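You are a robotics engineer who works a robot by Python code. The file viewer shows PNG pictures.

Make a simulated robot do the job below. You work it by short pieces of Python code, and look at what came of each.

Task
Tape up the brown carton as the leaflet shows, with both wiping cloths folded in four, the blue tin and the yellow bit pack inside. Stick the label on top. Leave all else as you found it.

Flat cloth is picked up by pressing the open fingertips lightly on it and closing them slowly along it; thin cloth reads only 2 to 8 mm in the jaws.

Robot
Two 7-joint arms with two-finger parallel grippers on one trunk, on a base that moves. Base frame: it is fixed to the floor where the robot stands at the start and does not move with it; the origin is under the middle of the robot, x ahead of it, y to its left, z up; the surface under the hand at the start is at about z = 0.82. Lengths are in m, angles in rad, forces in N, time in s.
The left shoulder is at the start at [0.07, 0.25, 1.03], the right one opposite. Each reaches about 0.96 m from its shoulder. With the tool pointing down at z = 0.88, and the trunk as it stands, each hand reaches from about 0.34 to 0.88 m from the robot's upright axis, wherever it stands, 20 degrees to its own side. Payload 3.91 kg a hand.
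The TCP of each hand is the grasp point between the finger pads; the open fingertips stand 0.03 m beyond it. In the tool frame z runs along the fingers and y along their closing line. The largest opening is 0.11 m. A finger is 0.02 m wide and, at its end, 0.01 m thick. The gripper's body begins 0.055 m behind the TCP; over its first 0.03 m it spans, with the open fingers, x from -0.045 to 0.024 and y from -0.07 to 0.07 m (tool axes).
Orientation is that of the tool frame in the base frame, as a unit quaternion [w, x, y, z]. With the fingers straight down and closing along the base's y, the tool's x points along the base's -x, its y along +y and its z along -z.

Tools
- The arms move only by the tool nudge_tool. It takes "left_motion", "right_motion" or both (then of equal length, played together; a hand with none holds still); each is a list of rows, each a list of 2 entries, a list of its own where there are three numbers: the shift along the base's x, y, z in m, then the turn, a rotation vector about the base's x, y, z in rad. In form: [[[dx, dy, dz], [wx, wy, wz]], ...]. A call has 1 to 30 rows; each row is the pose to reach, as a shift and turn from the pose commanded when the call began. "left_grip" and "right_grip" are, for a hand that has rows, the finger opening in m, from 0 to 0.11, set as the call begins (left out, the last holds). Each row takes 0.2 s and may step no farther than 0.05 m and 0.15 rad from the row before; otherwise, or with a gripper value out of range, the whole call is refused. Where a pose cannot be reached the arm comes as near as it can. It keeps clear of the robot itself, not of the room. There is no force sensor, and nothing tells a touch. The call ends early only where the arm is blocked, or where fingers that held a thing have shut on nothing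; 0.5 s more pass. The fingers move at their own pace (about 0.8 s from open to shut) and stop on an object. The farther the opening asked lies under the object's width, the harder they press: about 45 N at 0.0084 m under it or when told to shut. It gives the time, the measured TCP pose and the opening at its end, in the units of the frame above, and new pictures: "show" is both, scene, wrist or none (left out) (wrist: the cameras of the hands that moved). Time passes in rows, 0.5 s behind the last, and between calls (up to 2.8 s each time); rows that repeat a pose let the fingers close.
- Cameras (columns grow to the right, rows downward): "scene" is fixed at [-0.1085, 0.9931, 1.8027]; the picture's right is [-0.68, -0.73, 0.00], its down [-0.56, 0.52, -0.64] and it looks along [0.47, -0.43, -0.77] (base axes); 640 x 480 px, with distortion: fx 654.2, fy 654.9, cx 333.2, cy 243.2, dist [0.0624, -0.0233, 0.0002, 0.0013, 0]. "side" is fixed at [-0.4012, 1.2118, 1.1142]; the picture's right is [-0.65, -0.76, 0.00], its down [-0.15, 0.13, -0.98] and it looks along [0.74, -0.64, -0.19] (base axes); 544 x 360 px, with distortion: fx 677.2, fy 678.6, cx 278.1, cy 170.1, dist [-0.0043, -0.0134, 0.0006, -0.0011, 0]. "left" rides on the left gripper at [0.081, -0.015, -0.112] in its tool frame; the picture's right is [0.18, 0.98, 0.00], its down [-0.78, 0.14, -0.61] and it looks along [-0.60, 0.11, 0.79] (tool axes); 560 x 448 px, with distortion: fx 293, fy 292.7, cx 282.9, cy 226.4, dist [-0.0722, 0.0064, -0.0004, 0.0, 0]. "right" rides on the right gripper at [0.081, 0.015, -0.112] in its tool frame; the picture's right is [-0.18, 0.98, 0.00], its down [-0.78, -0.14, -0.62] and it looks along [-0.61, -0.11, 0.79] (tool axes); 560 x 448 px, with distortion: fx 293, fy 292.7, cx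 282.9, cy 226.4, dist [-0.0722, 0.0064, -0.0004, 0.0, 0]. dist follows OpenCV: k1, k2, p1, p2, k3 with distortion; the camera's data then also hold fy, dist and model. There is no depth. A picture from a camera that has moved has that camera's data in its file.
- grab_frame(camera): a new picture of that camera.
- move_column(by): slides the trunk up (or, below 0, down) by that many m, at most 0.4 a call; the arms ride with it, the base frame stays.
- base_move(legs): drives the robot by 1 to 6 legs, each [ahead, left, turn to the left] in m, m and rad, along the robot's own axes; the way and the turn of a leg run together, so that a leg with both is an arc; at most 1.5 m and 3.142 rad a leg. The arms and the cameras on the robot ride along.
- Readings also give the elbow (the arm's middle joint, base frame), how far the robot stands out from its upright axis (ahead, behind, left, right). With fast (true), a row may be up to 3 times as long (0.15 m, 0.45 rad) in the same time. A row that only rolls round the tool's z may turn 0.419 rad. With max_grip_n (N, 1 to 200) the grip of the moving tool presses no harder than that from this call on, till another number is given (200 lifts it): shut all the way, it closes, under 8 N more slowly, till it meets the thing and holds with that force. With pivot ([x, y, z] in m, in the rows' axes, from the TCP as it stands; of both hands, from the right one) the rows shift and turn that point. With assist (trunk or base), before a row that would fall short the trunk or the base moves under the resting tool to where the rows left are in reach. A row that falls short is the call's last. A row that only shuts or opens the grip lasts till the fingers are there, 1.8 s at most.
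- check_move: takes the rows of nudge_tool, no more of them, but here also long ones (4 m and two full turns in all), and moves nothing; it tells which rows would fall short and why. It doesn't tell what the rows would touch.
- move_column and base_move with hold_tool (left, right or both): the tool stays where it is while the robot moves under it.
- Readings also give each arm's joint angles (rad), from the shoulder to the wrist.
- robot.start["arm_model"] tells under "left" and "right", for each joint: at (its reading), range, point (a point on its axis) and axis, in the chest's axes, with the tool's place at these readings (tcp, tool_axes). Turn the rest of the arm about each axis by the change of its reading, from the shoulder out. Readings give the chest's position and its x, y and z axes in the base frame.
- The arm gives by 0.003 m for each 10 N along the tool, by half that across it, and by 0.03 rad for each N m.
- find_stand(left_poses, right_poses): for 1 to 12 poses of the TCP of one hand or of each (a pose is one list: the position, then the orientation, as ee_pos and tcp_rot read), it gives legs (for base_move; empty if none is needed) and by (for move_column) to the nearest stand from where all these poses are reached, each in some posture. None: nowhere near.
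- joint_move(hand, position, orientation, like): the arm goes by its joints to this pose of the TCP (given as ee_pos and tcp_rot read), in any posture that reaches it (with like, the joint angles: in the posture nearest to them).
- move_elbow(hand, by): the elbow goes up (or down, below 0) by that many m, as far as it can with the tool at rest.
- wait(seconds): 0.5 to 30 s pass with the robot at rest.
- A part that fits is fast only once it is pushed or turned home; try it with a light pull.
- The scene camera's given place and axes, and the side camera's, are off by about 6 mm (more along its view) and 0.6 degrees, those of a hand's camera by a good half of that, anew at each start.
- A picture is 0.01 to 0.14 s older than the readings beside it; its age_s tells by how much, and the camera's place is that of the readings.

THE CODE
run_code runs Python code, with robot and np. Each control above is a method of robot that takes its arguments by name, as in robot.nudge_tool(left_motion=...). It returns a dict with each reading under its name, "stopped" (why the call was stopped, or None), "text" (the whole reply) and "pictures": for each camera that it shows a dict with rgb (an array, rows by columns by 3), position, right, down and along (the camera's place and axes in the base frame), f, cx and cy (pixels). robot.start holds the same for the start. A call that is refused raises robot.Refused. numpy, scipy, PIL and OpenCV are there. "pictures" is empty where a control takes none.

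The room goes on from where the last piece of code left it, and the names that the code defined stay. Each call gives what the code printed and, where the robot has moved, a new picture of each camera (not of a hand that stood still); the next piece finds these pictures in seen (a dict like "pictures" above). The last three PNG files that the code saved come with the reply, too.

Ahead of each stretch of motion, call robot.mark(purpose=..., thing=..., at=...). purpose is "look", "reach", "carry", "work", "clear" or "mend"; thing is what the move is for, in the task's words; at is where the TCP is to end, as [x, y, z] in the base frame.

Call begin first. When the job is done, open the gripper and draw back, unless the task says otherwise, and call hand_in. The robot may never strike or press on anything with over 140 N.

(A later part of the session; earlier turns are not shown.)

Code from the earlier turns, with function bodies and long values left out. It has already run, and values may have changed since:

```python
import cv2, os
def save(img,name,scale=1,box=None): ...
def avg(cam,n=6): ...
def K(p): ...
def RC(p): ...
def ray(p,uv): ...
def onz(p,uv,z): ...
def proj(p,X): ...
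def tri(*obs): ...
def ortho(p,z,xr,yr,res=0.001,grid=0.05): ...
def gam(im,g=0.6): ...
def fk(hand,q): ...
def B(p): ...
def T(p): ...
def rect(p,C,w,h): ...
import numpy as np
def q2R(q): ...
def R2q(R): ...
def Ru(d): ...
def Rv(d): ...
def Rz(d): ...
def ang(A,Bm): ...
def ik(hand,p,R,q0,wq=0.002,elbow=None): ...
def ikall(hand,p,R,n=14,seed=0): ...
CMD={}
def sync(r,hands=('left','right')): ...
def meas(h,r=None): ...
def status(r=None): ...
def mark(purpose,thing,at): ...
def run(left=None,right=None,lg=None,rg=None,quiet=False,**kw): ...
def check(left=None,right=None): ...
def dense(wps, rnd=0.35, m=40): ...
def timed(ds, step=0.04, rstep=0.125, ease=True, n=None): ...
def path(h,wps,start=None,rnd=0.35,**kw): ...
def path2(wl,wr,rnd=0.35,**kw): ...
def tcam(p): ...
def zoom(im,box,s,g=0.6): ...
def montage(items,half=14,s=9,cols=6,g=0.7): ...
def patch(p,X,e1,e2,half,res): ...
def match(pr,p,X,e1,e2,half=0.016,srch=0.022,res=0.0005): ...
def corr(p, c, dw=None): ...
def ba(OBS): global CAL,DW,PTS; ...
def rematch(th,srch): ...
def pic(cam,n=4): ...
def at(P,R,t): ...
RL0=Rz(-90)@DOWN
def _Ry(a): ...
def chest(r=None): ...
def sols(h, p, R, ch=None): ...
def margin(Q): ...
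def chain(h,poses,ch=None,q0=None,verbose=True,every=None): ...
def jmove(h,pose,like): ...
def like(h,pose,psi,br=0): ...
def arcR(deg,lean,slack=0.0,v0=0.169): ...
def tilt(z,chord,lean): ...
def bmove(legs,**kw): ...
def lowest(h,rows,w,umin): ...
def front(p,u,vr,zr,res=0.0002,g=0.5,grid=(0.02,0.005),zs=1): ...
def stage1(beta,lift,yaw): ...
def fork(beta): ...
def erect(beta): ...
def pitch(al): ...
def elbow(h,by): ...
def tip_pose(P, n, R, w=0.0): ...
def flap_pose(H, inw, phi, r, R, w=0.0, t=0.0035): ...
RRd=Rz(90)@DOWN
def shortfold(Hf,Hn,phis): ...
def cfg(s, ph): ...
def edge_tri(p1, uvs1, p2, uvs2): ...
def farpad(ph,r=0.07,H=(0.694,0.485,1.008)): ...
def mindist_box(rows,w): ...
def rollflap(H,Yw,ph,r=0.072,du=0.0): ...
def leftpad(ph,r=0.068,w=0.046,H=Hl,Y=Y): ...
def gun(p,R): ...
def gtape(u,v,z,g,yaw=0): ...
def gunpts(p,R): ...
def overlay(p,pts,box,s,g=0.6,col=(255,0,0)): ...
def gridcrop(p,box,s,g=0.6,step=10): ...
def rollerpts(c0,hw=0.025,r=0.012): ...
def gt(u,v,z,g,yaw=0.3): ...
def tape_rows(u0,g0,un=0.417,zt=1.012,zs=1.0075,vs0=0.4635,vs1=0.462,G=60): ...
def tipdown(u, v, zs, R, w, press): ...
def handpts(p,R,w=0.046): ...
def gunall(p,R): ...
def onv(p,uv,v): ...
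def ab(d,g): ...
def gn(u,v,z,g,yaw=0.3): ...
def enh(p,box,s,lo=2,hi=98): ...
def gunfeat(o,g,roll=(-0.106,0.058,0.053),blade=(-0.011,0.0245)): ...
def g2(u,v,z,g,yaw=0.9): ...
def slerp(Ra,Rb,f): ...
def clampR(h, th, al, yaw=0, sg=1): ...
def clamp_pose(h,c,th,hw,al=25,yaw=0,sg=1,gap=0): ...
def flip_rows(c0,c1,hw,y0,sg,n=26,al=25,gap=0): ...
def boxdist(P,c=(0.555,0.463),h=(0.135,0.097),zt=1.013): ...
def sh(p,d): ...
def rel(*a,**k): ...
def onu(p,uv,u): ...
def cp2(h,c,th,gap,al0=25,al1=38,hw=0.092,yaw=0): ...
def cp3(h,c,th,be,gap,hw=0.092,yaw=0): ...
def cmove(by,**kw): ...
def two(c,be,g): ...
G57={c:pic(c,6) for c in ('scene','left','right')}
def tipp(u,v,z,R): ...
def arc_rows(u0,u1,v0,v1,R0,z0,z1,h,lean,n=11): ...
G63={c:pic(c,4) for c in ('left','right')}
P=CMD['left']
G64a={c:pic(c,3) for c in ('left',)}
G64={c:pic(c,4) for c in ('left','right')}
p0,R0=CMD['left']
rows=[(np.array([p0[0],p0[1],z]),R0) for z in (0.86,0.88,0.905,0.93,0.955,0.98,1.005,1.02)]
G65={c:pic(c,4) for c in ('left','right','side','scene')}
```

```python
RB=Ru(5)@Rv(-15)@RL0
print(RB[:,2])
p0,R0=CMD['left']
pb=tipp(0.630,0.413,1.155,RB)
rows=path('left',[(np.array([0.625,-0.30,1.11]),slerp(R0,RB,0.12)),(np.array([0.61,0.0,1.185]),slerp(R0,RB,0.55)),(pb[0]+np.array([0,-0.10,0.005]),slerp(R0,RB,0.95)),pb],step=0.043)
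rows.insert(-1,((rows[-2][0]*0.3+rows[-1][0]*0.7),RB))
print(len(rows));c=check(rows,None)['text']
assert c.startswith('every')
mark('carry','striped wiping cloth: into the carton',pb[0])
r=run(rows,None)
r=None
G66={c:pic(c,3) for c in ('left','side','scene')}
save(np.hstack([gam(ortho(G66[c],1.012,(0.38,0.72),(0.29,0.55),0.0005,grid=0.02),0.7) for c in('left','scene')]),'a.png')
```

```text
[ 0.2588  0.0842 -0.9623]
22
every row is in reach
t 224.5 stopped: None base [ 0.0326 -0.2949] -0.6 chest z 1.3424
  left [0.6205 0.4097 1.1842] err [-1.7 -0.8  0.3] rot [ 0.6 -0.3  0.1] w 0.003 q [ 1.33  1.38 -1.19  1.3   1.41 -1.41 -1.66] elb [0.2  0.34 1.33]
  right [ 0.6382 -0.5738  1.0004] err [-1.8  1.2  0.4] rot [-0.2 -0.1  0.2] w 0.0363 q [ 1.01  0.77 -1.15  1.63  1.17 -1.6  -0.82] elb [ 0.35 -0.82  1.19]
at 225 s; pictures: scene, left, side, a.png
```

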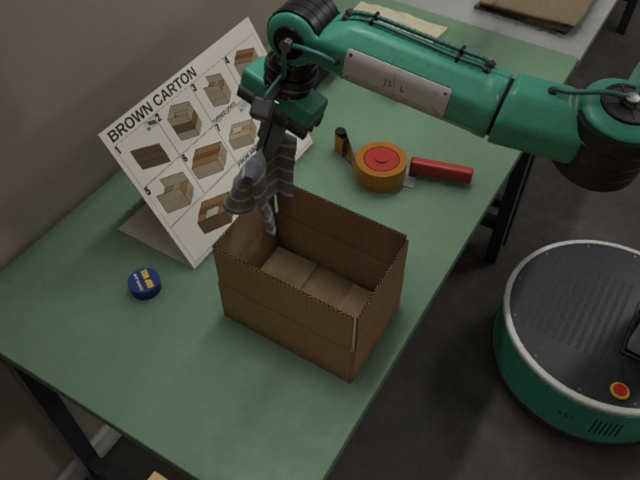

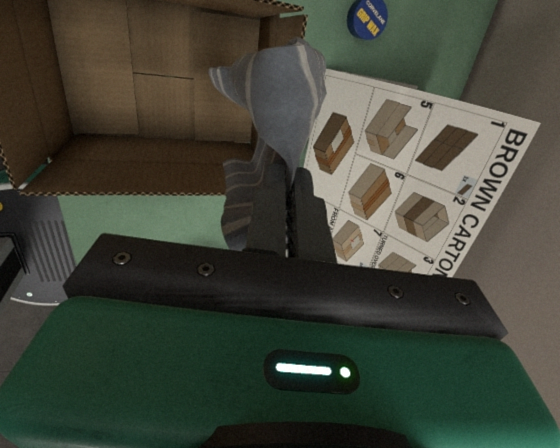

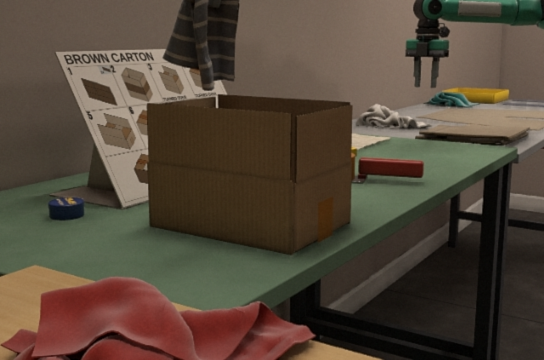

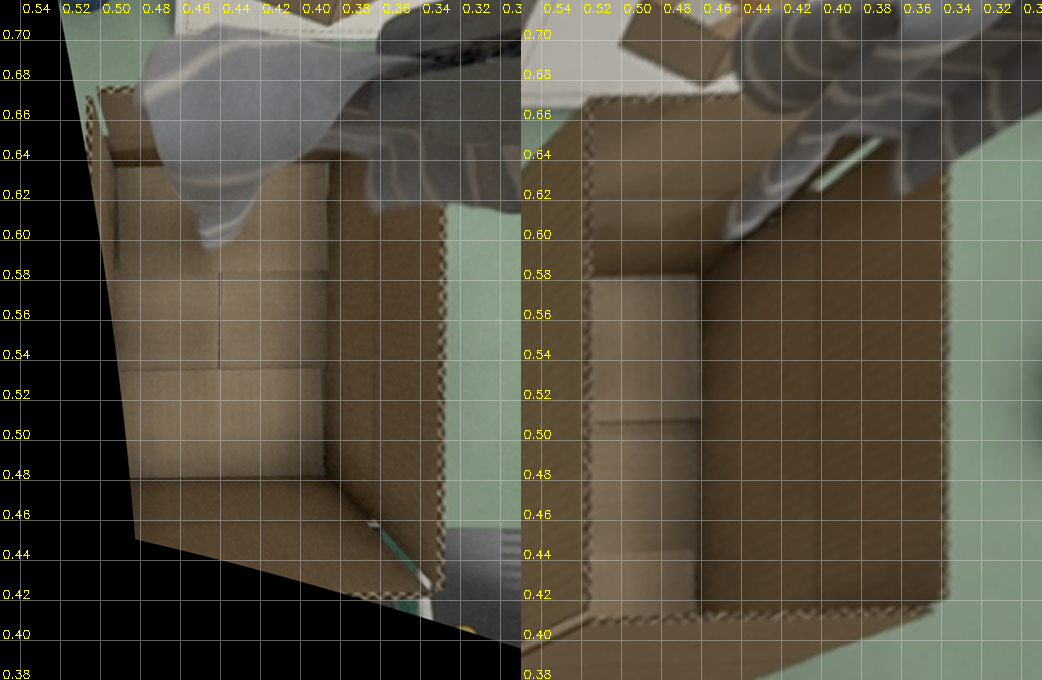

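```python
S,C=G66['side'],G66['scene']
save(np.hstack([gridcrop(S,(150,0,250,110),7,g=0.5,step=10),gridcrop(C,(210,130,310,240),7,g=0.6,step=10)]),'a.png')
print(tri((S,(166,54)),(C,(224,207))),tri((S,(209,90)),(C,(274,236))),tri((S,(236,79)),(C,(293,196))))
```

```text
(array([0.656 , 0.4881, 1.0844]), [0.0012, 0.0012]) (array([0.591 , 0.4627, 1.0313]), [0.0021, 0.0021]) (array([0.6036, 0.3823, 1.043 ]), [0.0015, 0.0015])
at 225 s; pictures: a.png
```

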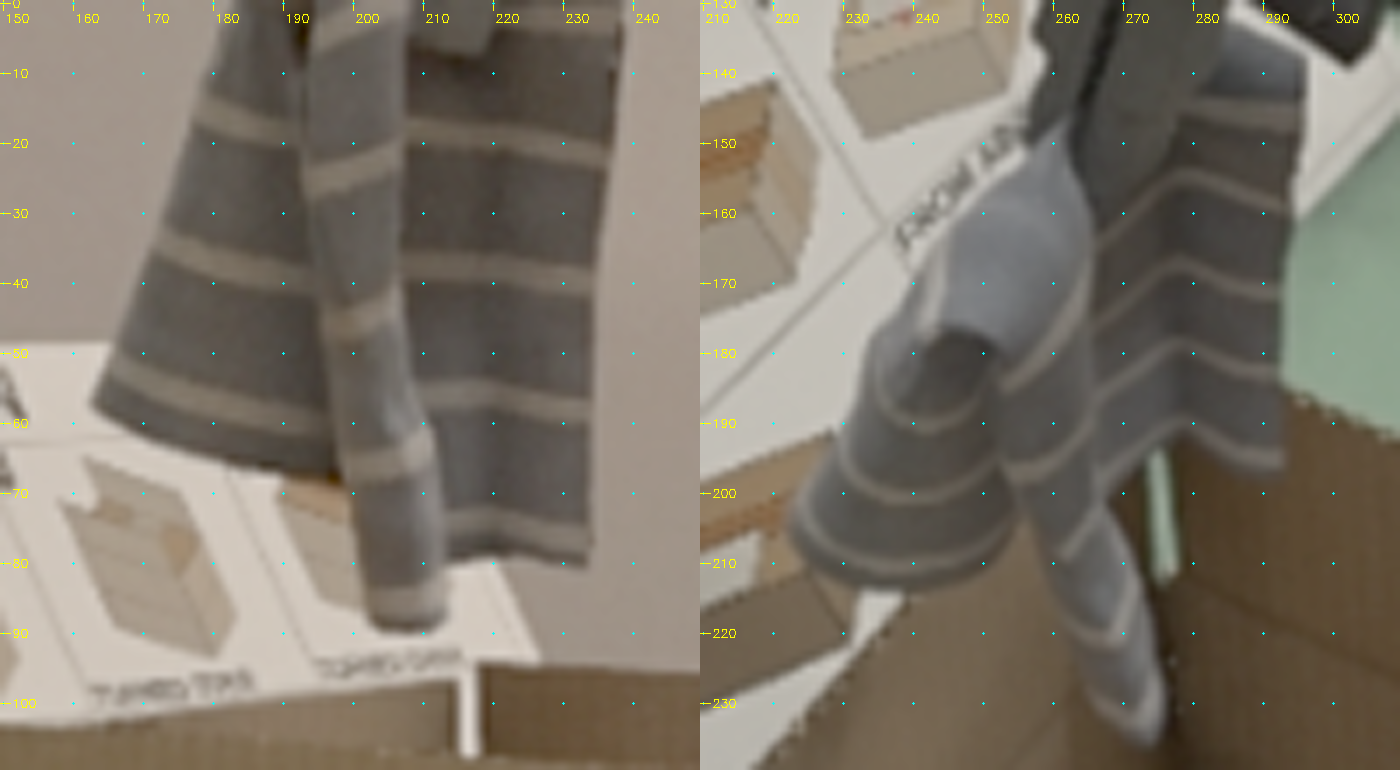

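```python
ZF=0.826
def inbox(u,h,lean,v=0.404): return tipp(u,v,ZF+h,Ru(5)@Rv(-lean)@Rz(-1)@RL0)
seq=[(0.631,0.29,15),(0.632,0.245,15),(0.633,0.20,15),(0.634,0.16,15),(0.632,0.133,15),(0.625,0.122,15),(0.609,0.116,14),(0.590,0.109,12),(0.569,0.094,10),(0.548,0.075,8),(0.529,0.057,6),(0.514,0.045,4)]
rows=[inbox(*s) for s in seq]
c=check(rows,None)['text']
assert c.startswith('every')
mark('carry','striped wiping cloth: lay it in the carton',rows[-1][0])
r=run(rows,None)
G67={c:pic(c,3) for c in ('left','scene')}
save(gam(G67['left']['rgb'],0.55),'a.png',2)
```

```text
every row is in reach
t 228.1 stopped: None base [ 0.0326 -0.2949] -0.6 chest z 1.3418
  left [0.5102 0.4008 0.901 ] err [-1.7 -0.6  0.2] rot [ 0.1 -0.6 -0.2] w 0.003 q [ 0.9   1.39 -1.46  1.33  1.48 -0.93 -1.6 ] elb [0.18 0.34 1.29]
  right [ 0.6383 -0.5737  1.0004] err [-1.7  1.3  0.4] rot [-0.2 -0.1  0.2] w 0.0363 q [ 1.01  0.77 -1.15  1.63  1.17 -1.6  -0.82] elb [ 0.35 -0.81  1.19]
at 228 s; pictures: scene, left, side, a.png
```

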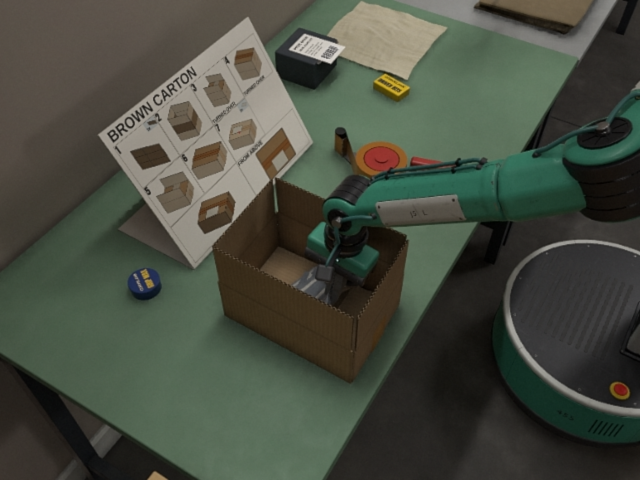

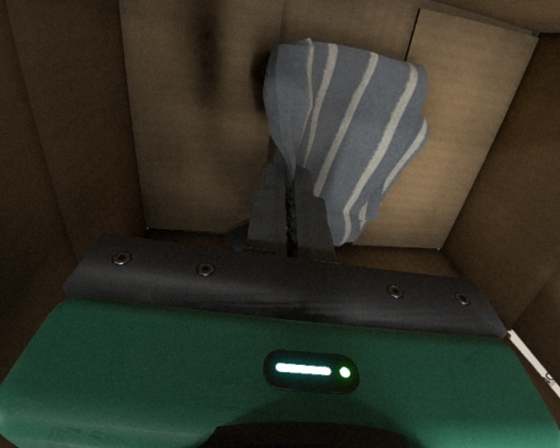

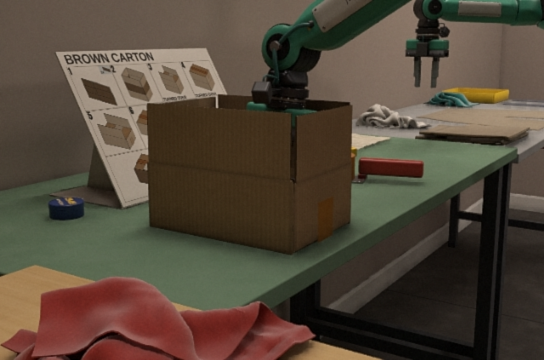

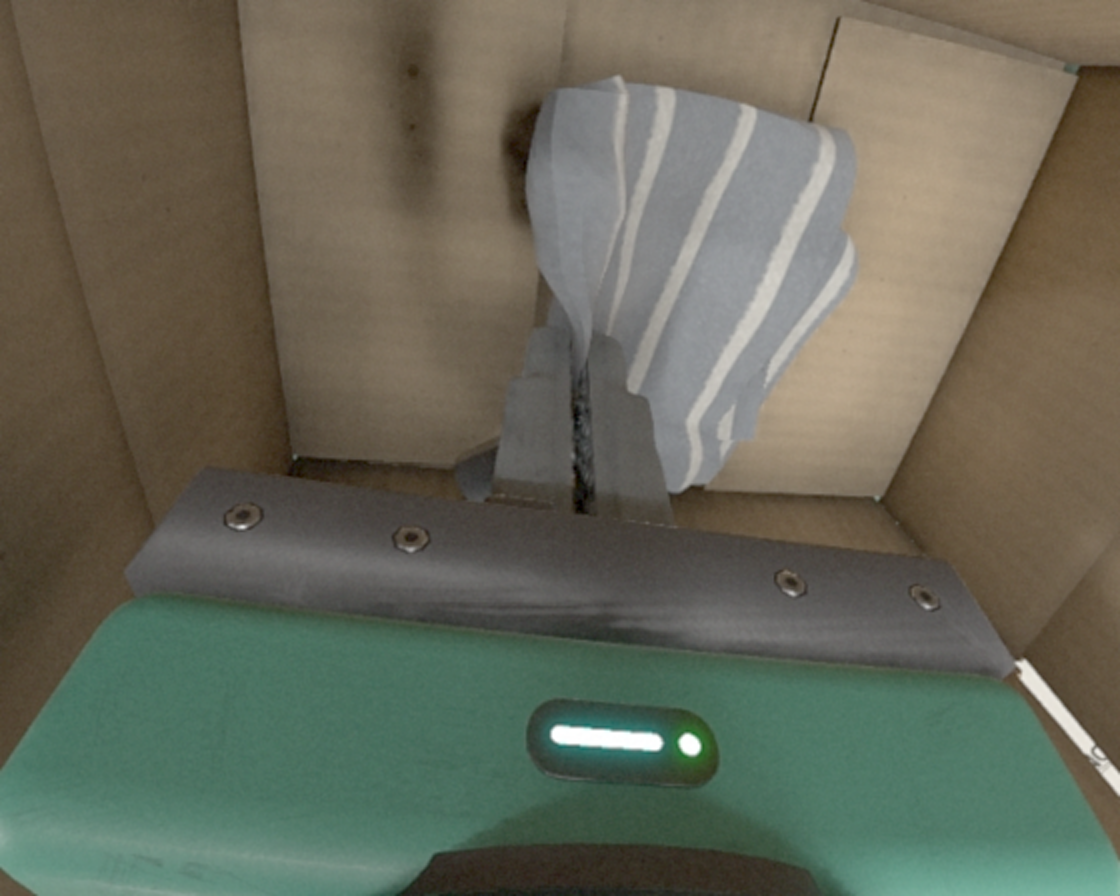

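```python
rows=[inbox(0.513,0.044,4),inbox(0.513,0.046,4),inbox(0.516,0.07,3),inbox(0.522,0.11,2),inbox(0.53,0.155,1),inbox(0.54,0.20,0)]
mark('clear','striped wiping cloth: let go',rows[-1][0])
r=run(rows,None,lg=0.09,max_grip_n=200)
G68={c:pic(c,3) for c in ('left','scene')}
save(gam(ortho(G68['left'],0.833,(0.40,0.70),(0.31,0.53),0.0003,grid=0.02),0.55),'a.png')
```

```text
t 229.8 stopped: None base [ 0.0326 -0.2949] -0.6 chest z 1.3418
  left [0.5383 0.4015 1.057 ] err [-1.7  0.2  1.1] rot [ 0.2 -0.6 -0. ] w 0.0903 q [ 1.1   1.45 -1.28  1.4   1.45 -1.37 -1.62] elb [0.17 0.35 1.32]
  right [ 0.6385 -0.5739  1.0002] err [-1.5  1.1  0.2] rot [-0.2 -0.1  0.2] w 0.0363 q [ 1.01  0.77 -1.15  1.63  1.17 -1.6  -0.82] elb [ 0.35 -0.81  1.19]
at 230 s; pictures: scene, left, side, a.png
```

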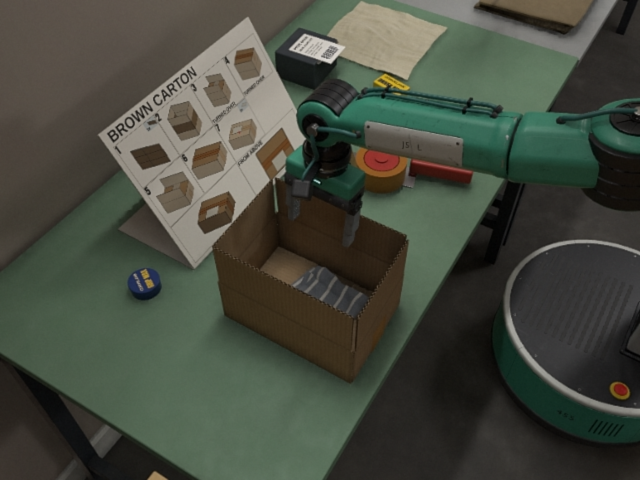

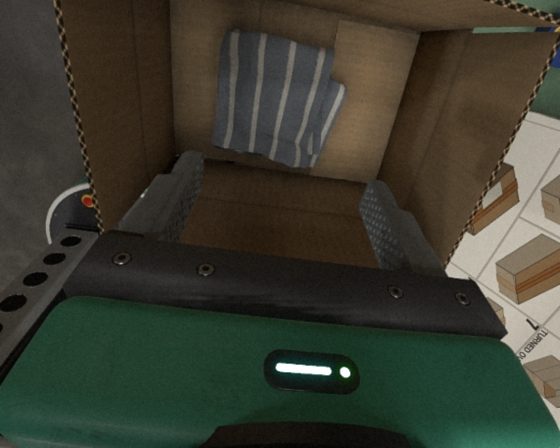

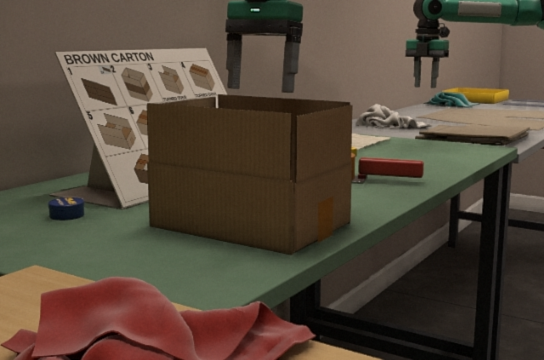

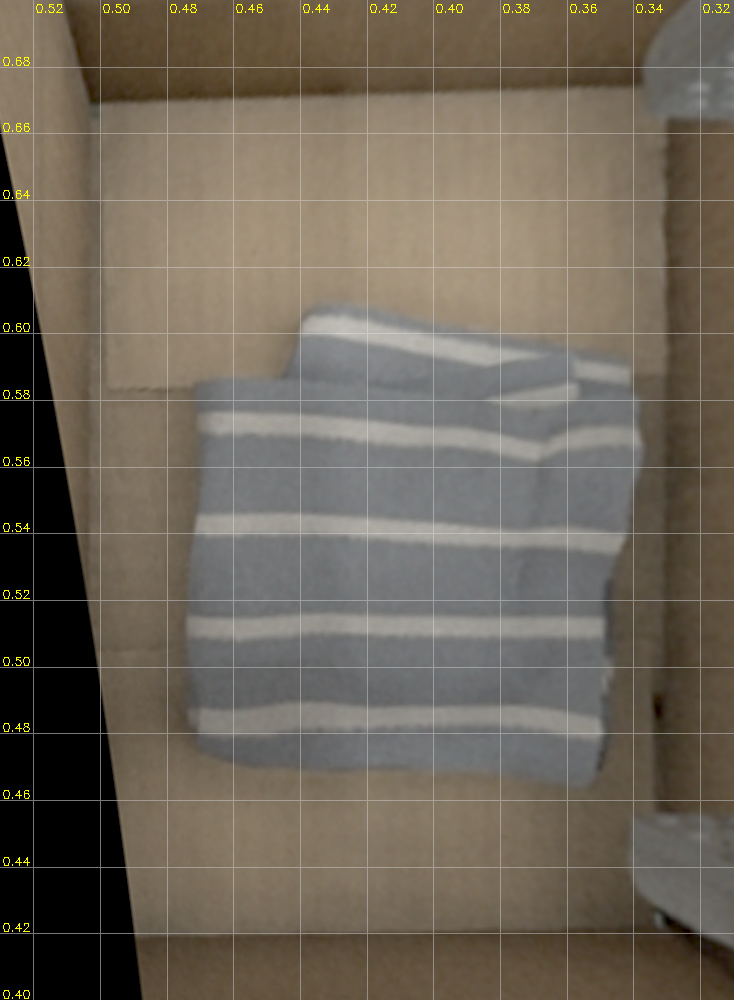

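```python
Rr=pic('right',4)
save(np.hstack([gam(ortho(G57['left'],0.821,(0.66,1.02),(-0.58,-0.22),0.0006,grid=0.02),0.9),gam(ortho(G65['left'],0.821,(0.66,1.02),(-0.58,-0.22),0.0006,grid=0.02),0.9),gam(ortho(Rr,0.821,(0.66,1.02),(-0.58,-0.22),0.0006,grid=0.02),0.9)]),'a.png')
```

```text
at 230 s; pictures: a.png
```

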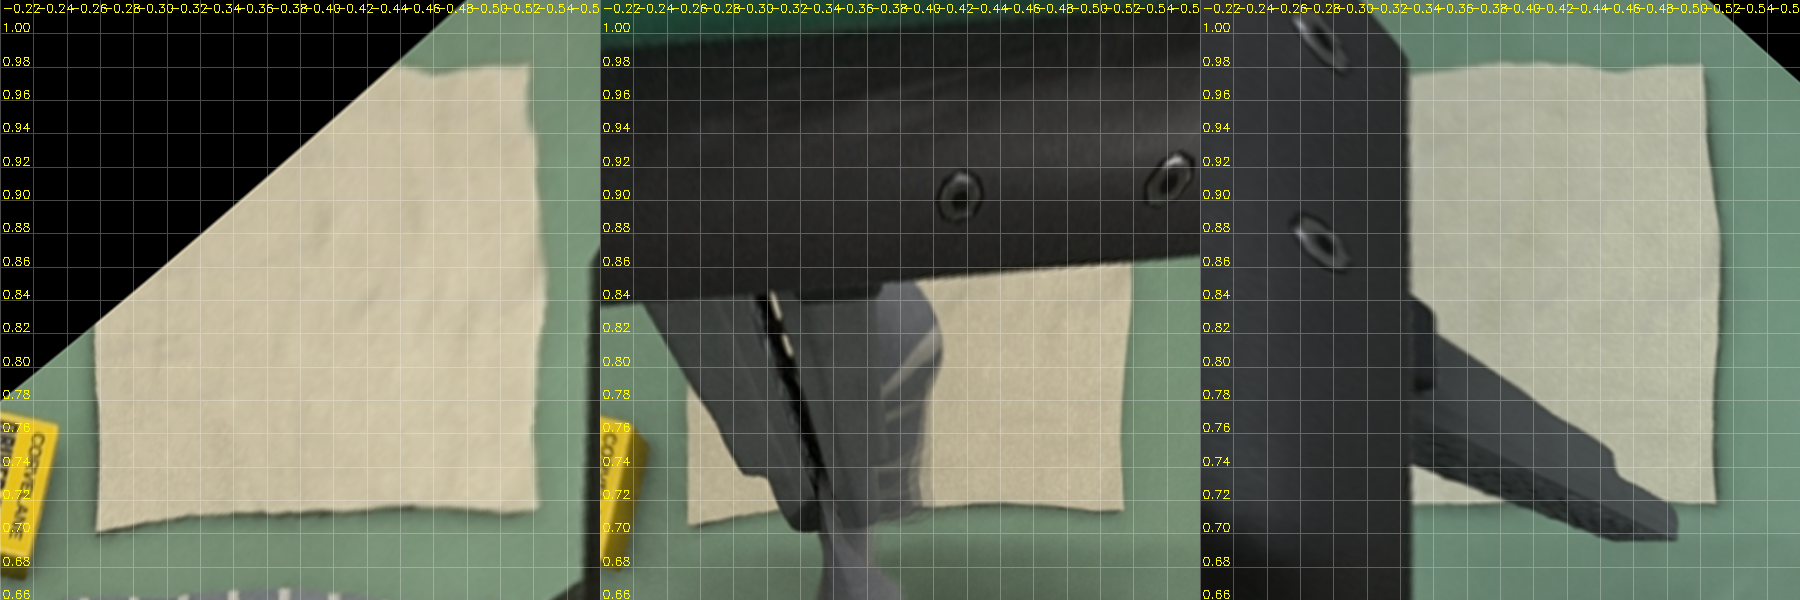

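```python
RLc=Rz(1)@RL0;RRc=Rz(1)@RRd
pl=(np.array([0.729,-0.297,0.849]),RLc);pr=(np.array([0.7395,-0.507,0.848]),RRc)
wl,wr=path2([(np.array([0.56,0.28,1.085]),RLc),(np.array([0.70,-0.22,0.99]),RLc),sh(pl,(0,0,0.06)),sh(pl,(0,0,0.02))],[sh(pr,(-0.02,-0.02,0.11)),sh(pr,(0,0,0.05)),sh(pr,(0,0,0.02))],step=0.045)
wl+=[sh(pl,(0,0,0.006)),pl];wr+=[sh(pr,(0,0,0.006)),pr]
print(len(wl),[round(boxdist(handpts(*a,0.09),(0.549,0.417),(0.133,0.094)),3) for a in wl[:6]])
c=check(wl,wr)['text']
assert c.startswith('every')
mark('reach','beige wiping cloth: its near corners',pr[0])
r=run(wl,wr,lg=0.03,rg=0.03)
G69={c:pic(c,3) for c in ('left','right')}
save(np.hstack([gam(G69[c]['rgb'],0.8)[80:290,180:400] for c in('left','right')]),'a.png',4)
```

```text
21 [np.float64(0.018), np.float64(0.028), np.float64(0.042), np.float64(0.073), np.float64(0.11), np.float64(0.15)]
every row is in reach
t 234.3 stopped: None base [ 0.0326 -0.2949] -0.6 chest z 1.342
  left [ 0.7278 -0.2994  0.8507] err [-1.2 -2.4  1.7] rot [ 0.7 -0.5 -0.2] w 0.03 q [ 1.09  0.   -1.47  0.73  1.15 -1.27 -0.78] elb [ 0.46 -0.07  1.16]
  right [ 0.7379 -0.507   0.8517] err [-1.6  0.   3.7] rot [-0.  -0.3  0.3] w 0.0303 q [ 0.99  0.36 -1.25  0.95  1.07 -1.33 -1.05] elb [ 0.42 -0.68  1.14]
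at 234 s; pictures: scene, right, left, side, a.png
```

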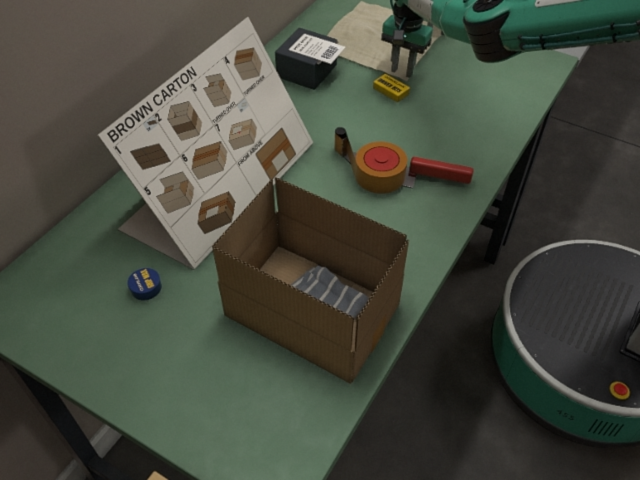

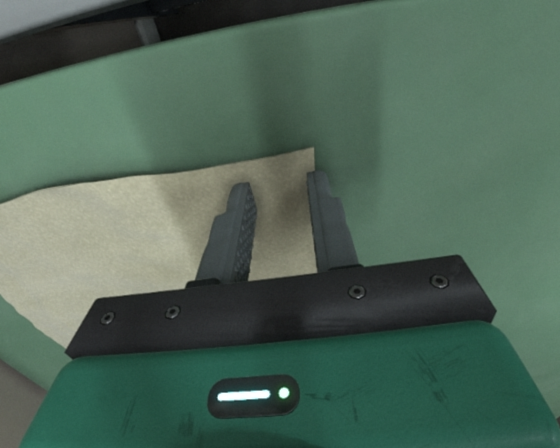

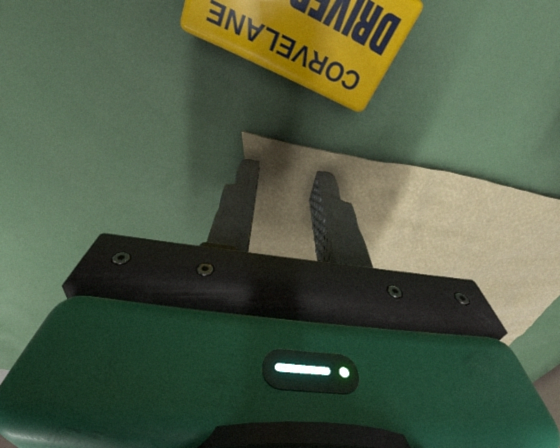

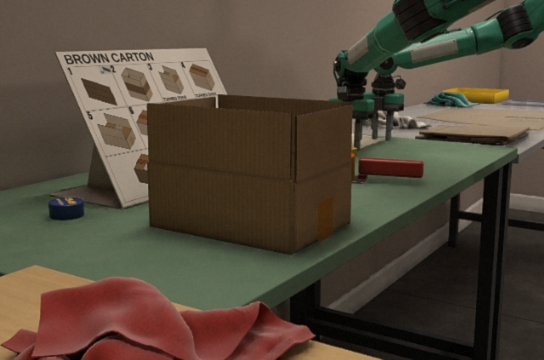

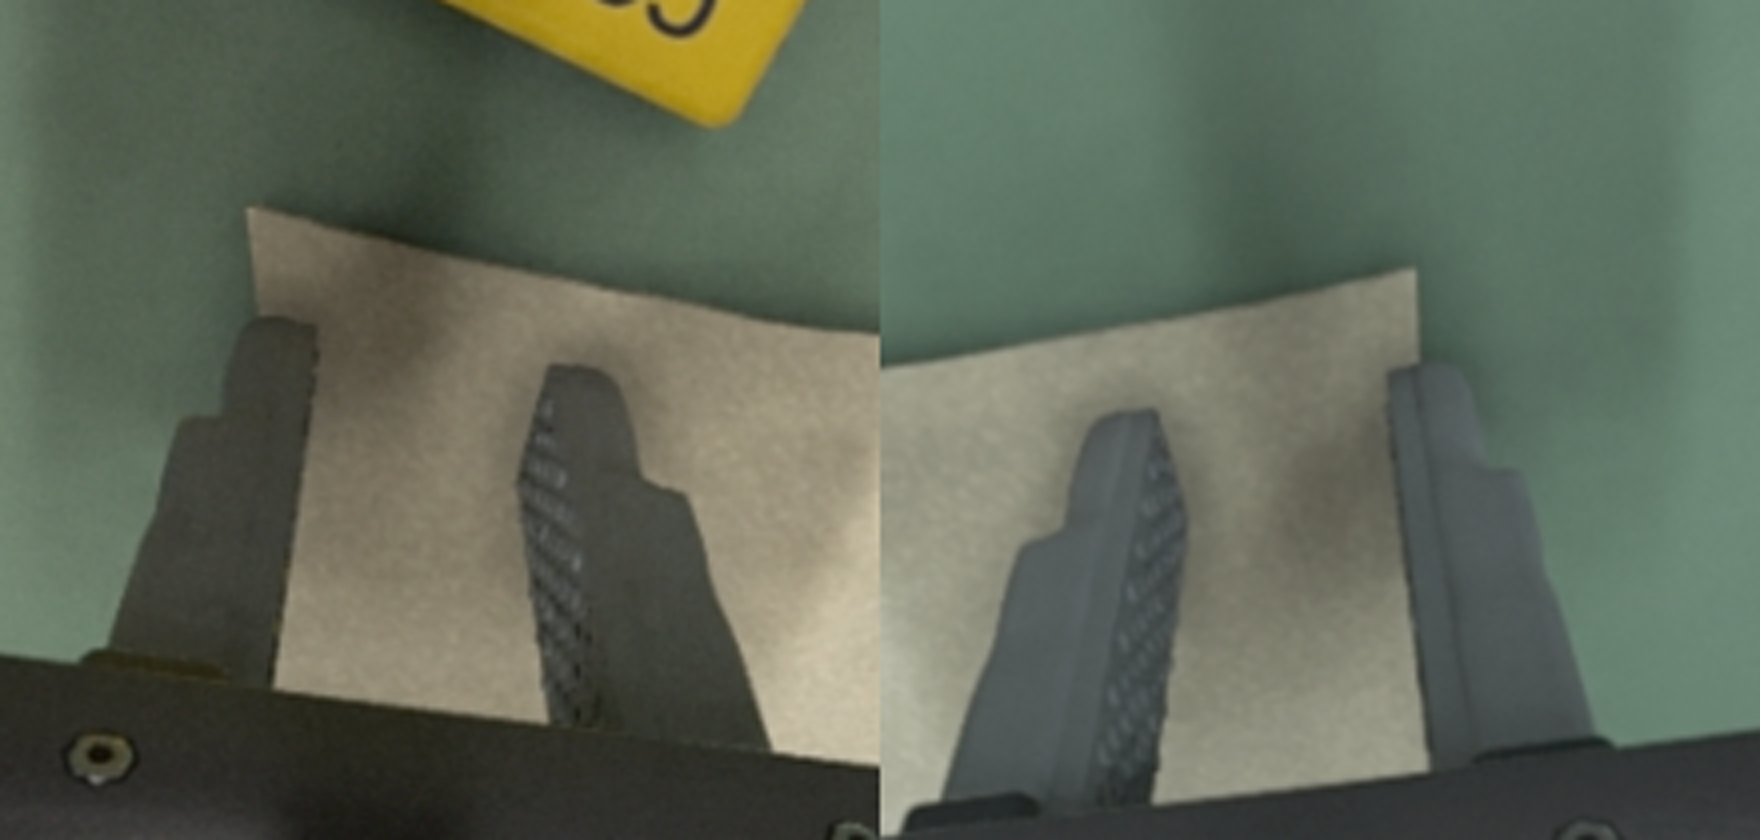

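```python
mark('work','beige wiping cloth: pinch its near corners',pr[0])
r=run([sh(pl,(0,0,-0.001))]*6,[sh(pr,(0,0,0.0005))]*6,lg=0.0,rg=0.0,max_grip_n=30)
G70={c:pic(c,3) for c in ('left','right')}
save(np.hstack([gam(G70[c]['rgb'],0.8)[80:290,180:400] for c in('left','right')]),'a.png',4)
```

```text
t 235.7 stopped: None base [ 0.0326 -0.2949] -0.6 chest z 1.3417
  left [ 0.728  -0.2996  0.8506] err [-1.  -2.6  2.6] rot [ 0.3 -0.4 -0.5] w 0.0 q [ 1.09  0.   -1.47  0.73  1.16 -1.27 -0.79] elb [ 0.46 -0.07  1.16]
  right [ 0.7381 -0.5067  0.8517] err [-1.4  0.3  3.2] rot [-0.  -0.3  0.3] w 0.0018 q [ 0.99  0.36 -1.25  0.95  1.07 -1.33 -1.05] elb [ 0.42 -0.68  1.14]
at 236 s; pictures: scene, right, left, side, a.png
```

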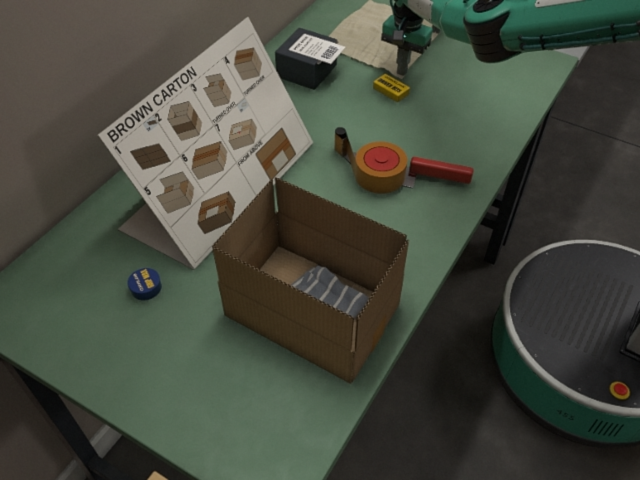

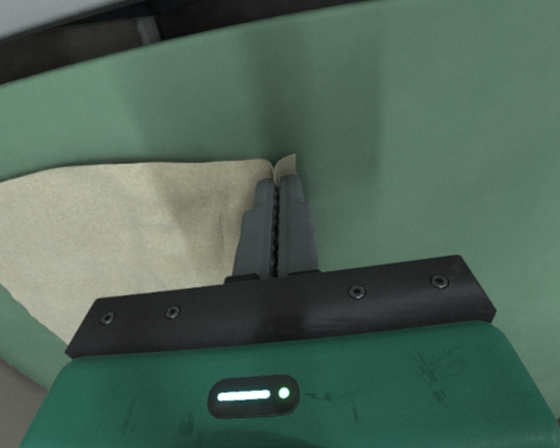

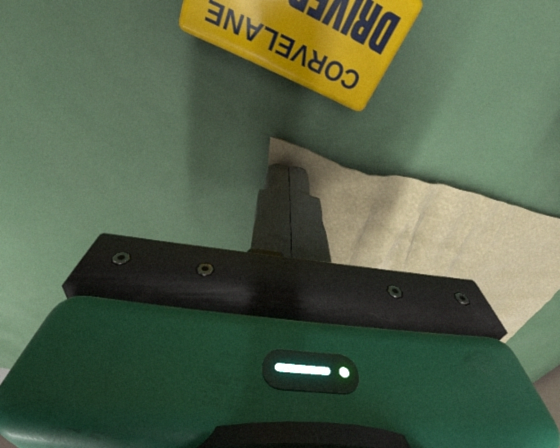

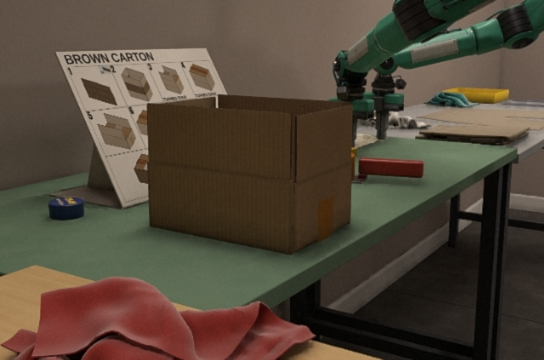

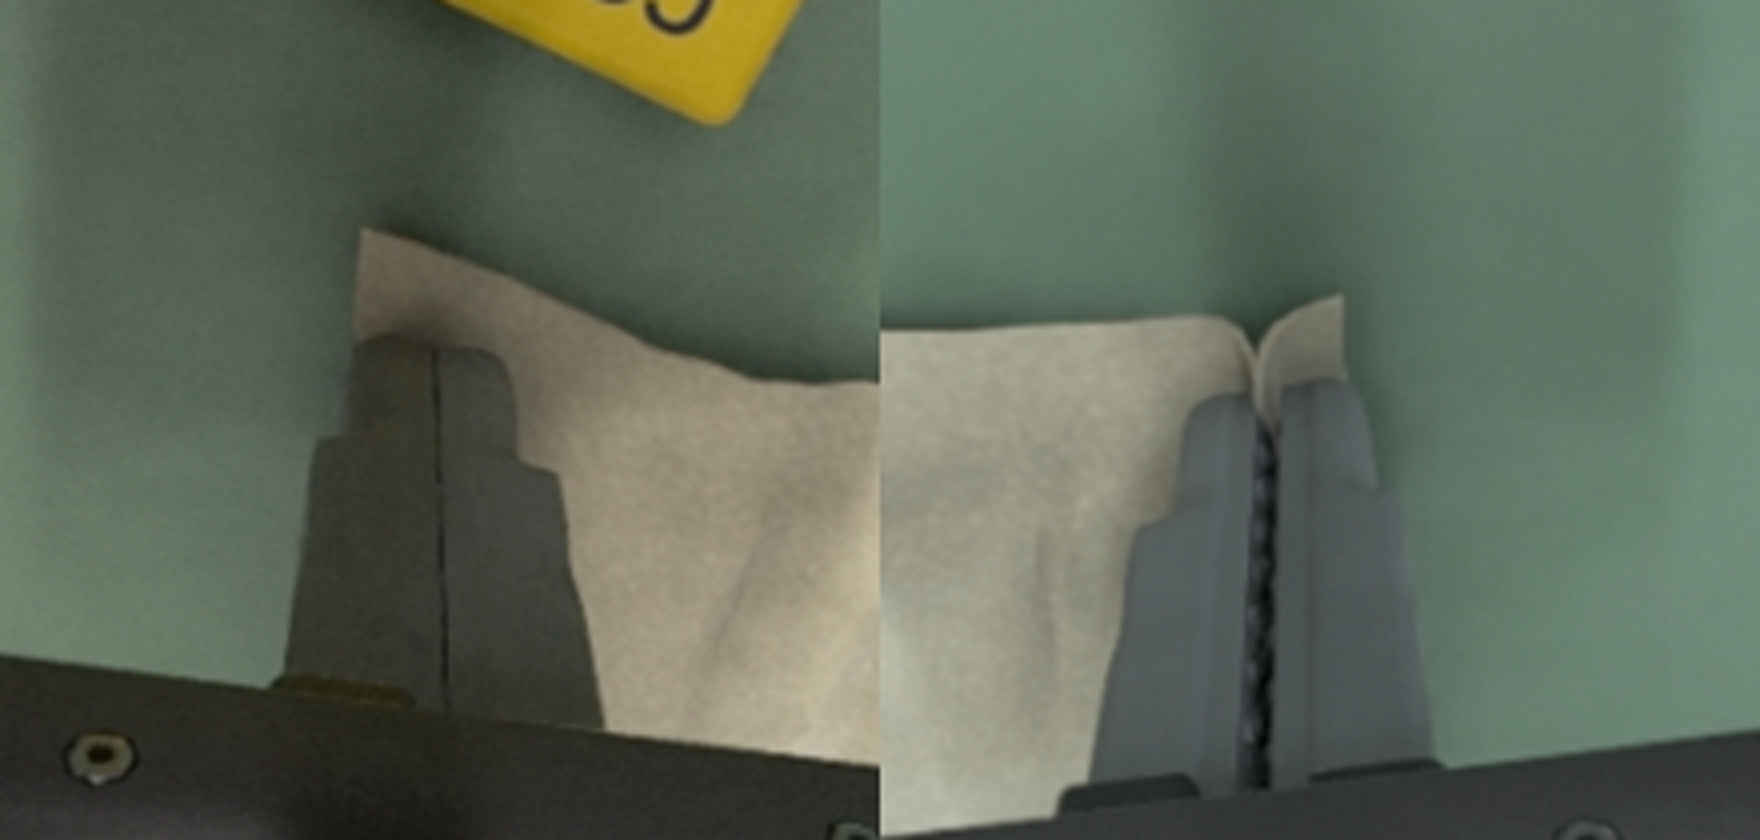

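```python
RLc2=Rv(0.8)@RLc
print(onz(G70['left'],(270.5,137),0.821),onz(G70['left'],(268.5,165),0.821))
pl=(np.array([0.7455,-0.2975,0.846]),RLc2)
mark('mend','beige wiping cloth: pinch its near left corner again',pl[0])
r=run([sh(CMD['left'],(0,0,0.014))],None,quiet=True)
r=run([sh(pl,(-0.006,0,0.017)),sh(pl,(0,0,0.014)),sh(pl,(0,0,0.006)),pl],None,lg=0.036,quiet=False)
r=run([pl],None,lg=0.0,max_grip_n=30)
G71={c:pic(c,3) for c in ('left','right')}
save(np.hstack([gam(G71[c]['rgb'],0.8)[80:290,180:400] for c in('left','right')]),'a.png',4)
```

```text
[ 0.7165 -0.2758  0.821 ] [ 0.7179 -0.2912  0.821 ]
t 238.3 stopped: None base [ 0.0325 -0.2949] -0.6 chest z 1.3412
  left [ 0.7451 -0.2987  0.8504] err [-0.4 -1.2  4.4] rot [ 0.6 -0.6 -0.5] w 0.036 q [ 1.11 -0.06 -1.47  0.57  1.2  -1.26 -0.88] elb [ 0.46 -0.1   1.17]
  right [ 0.7376 -0.5069  0.8517] err [-1.9  0.1  3.2] rot [-0.1 -0.4  0.4] w 0.0018 q [ 0.99  0.36 -1.25  0.95  1.07 -1.33 -1.05] elb [ 0.42 -0.68  1.14]
t 240.3 stopped: None base [ 0.0326 -0.2949] -0.6 chest z 1.341
  left [ 0.7455 -0.2987  0.8504] err [ 0.  -1.2  4.4] rot [ 0.2 -0.5 -0.4] w 0.0024 q [ 1.11 -0.06 -1.46  0.56  1.2  -1.26 -0.89] elb [ 0.46 -0.1   1.17]
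  right [ 0.7377 -0.5069  0.8517] err [-1.8  0.1  3.2] rot [-0.2 -0.3  0.4] w 0.0018 q [ 0.99  0.36 -1.25  0.95  1.07 -1.33 -1.05] elb [ 0.42 -0.68  1.14]
at 240 s; pictures: scene, left, side, a.png
```

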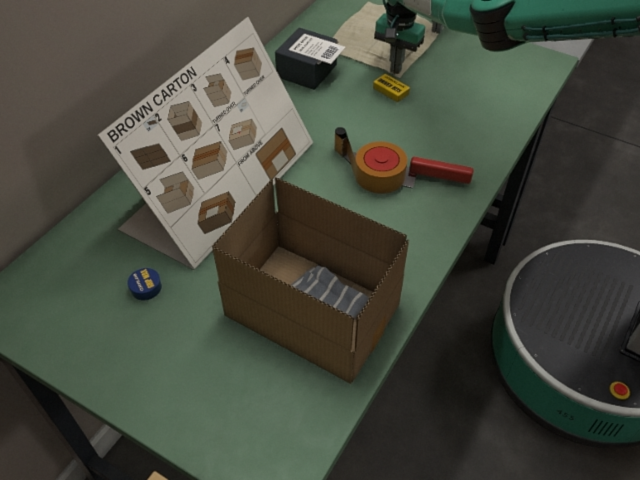

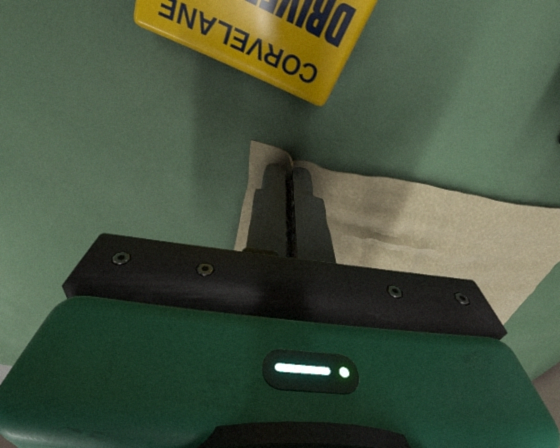

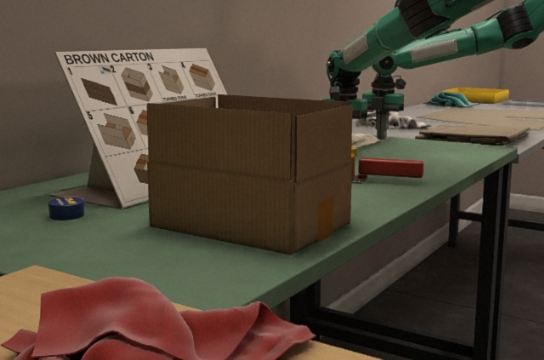

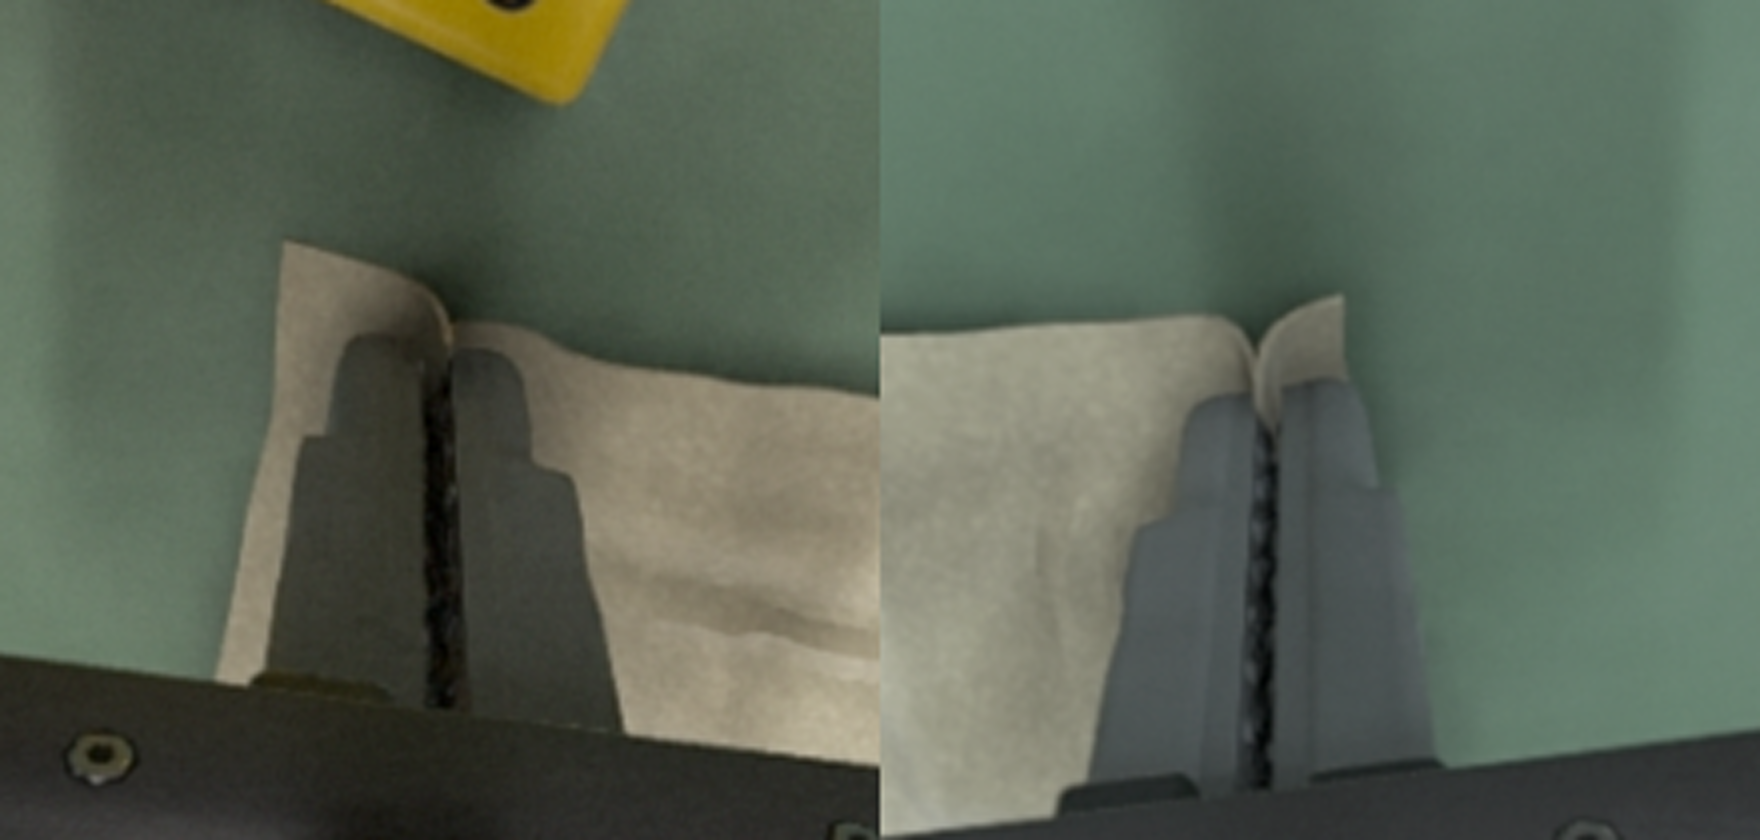

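```python
fs=[0.03,0.14,0.28,0.43,0.58,0.73,0.86,0.955,1.0]
zs=[0.825,0.83,0.832,0.832,0.832,0.832,0.832,0.832,0.833]
wl=[tipp(0.7455+(0.451-0.7455)*f,-0.2975+0.004*f,z,slerp(RLc2,RL0,f)) for f,z in zip(fs,zs)]
wr=[tipp(0.7395+(0.4415-0.7395)*f,-0.507+0.004*f,z,slerp(RRc,RRd,f)) for f,z in zip(fs,zs)]
mark('work','beige wiping cloth: draw it near and fold it',(0.62,-0.503,0.885))
wl+=arc_rows(0.451,0.588,-0.2935,-0.2935,RL0,0.833,0.859,0.048,22,n=9)
wr+=arc_rows(0.4415,0.612,-0.503,-0.503,RRd,0.833,0.859,0.056,22,n=9)
c=check(wl,wr)['text']
assert c.startswith('every')
r=run(wl,wr)
G72={c:pic(c,4) for c in ('left','right','scene')}
save(np.hstack([gam(G72[c]['rgb'],0.8) for c in('left','right')]),'a.png',1.6)
```

```text
every row is in reach
t 245.0 stopped: None base [ 0.0326 -0.2949] -0.6 chest z 1.3417
  left [ 0.5988 -0.2931  0.8874] err [-0.4  0.4  0.6] rot [ 0.5 -0.7 -0.5] w 0.0024 q [ 1.05  0.17 -1.46  1.13  1.4  -1.59 -0.62] elb [ 0.45 -0.    1.15]
  right [ 0.6221 -0.5042  0.8868] err [-1.1 -1.2 -0. ] rot [-0.2 -0.5  0.4] w 0.0018 q [ 0.96  0.48 -1.24  1.23  1.28 -1.7  -0.9 ] elb [ 0.39 -0.72  1.14]
at 245 s; pictures: scene, right, left, side, a.png
```

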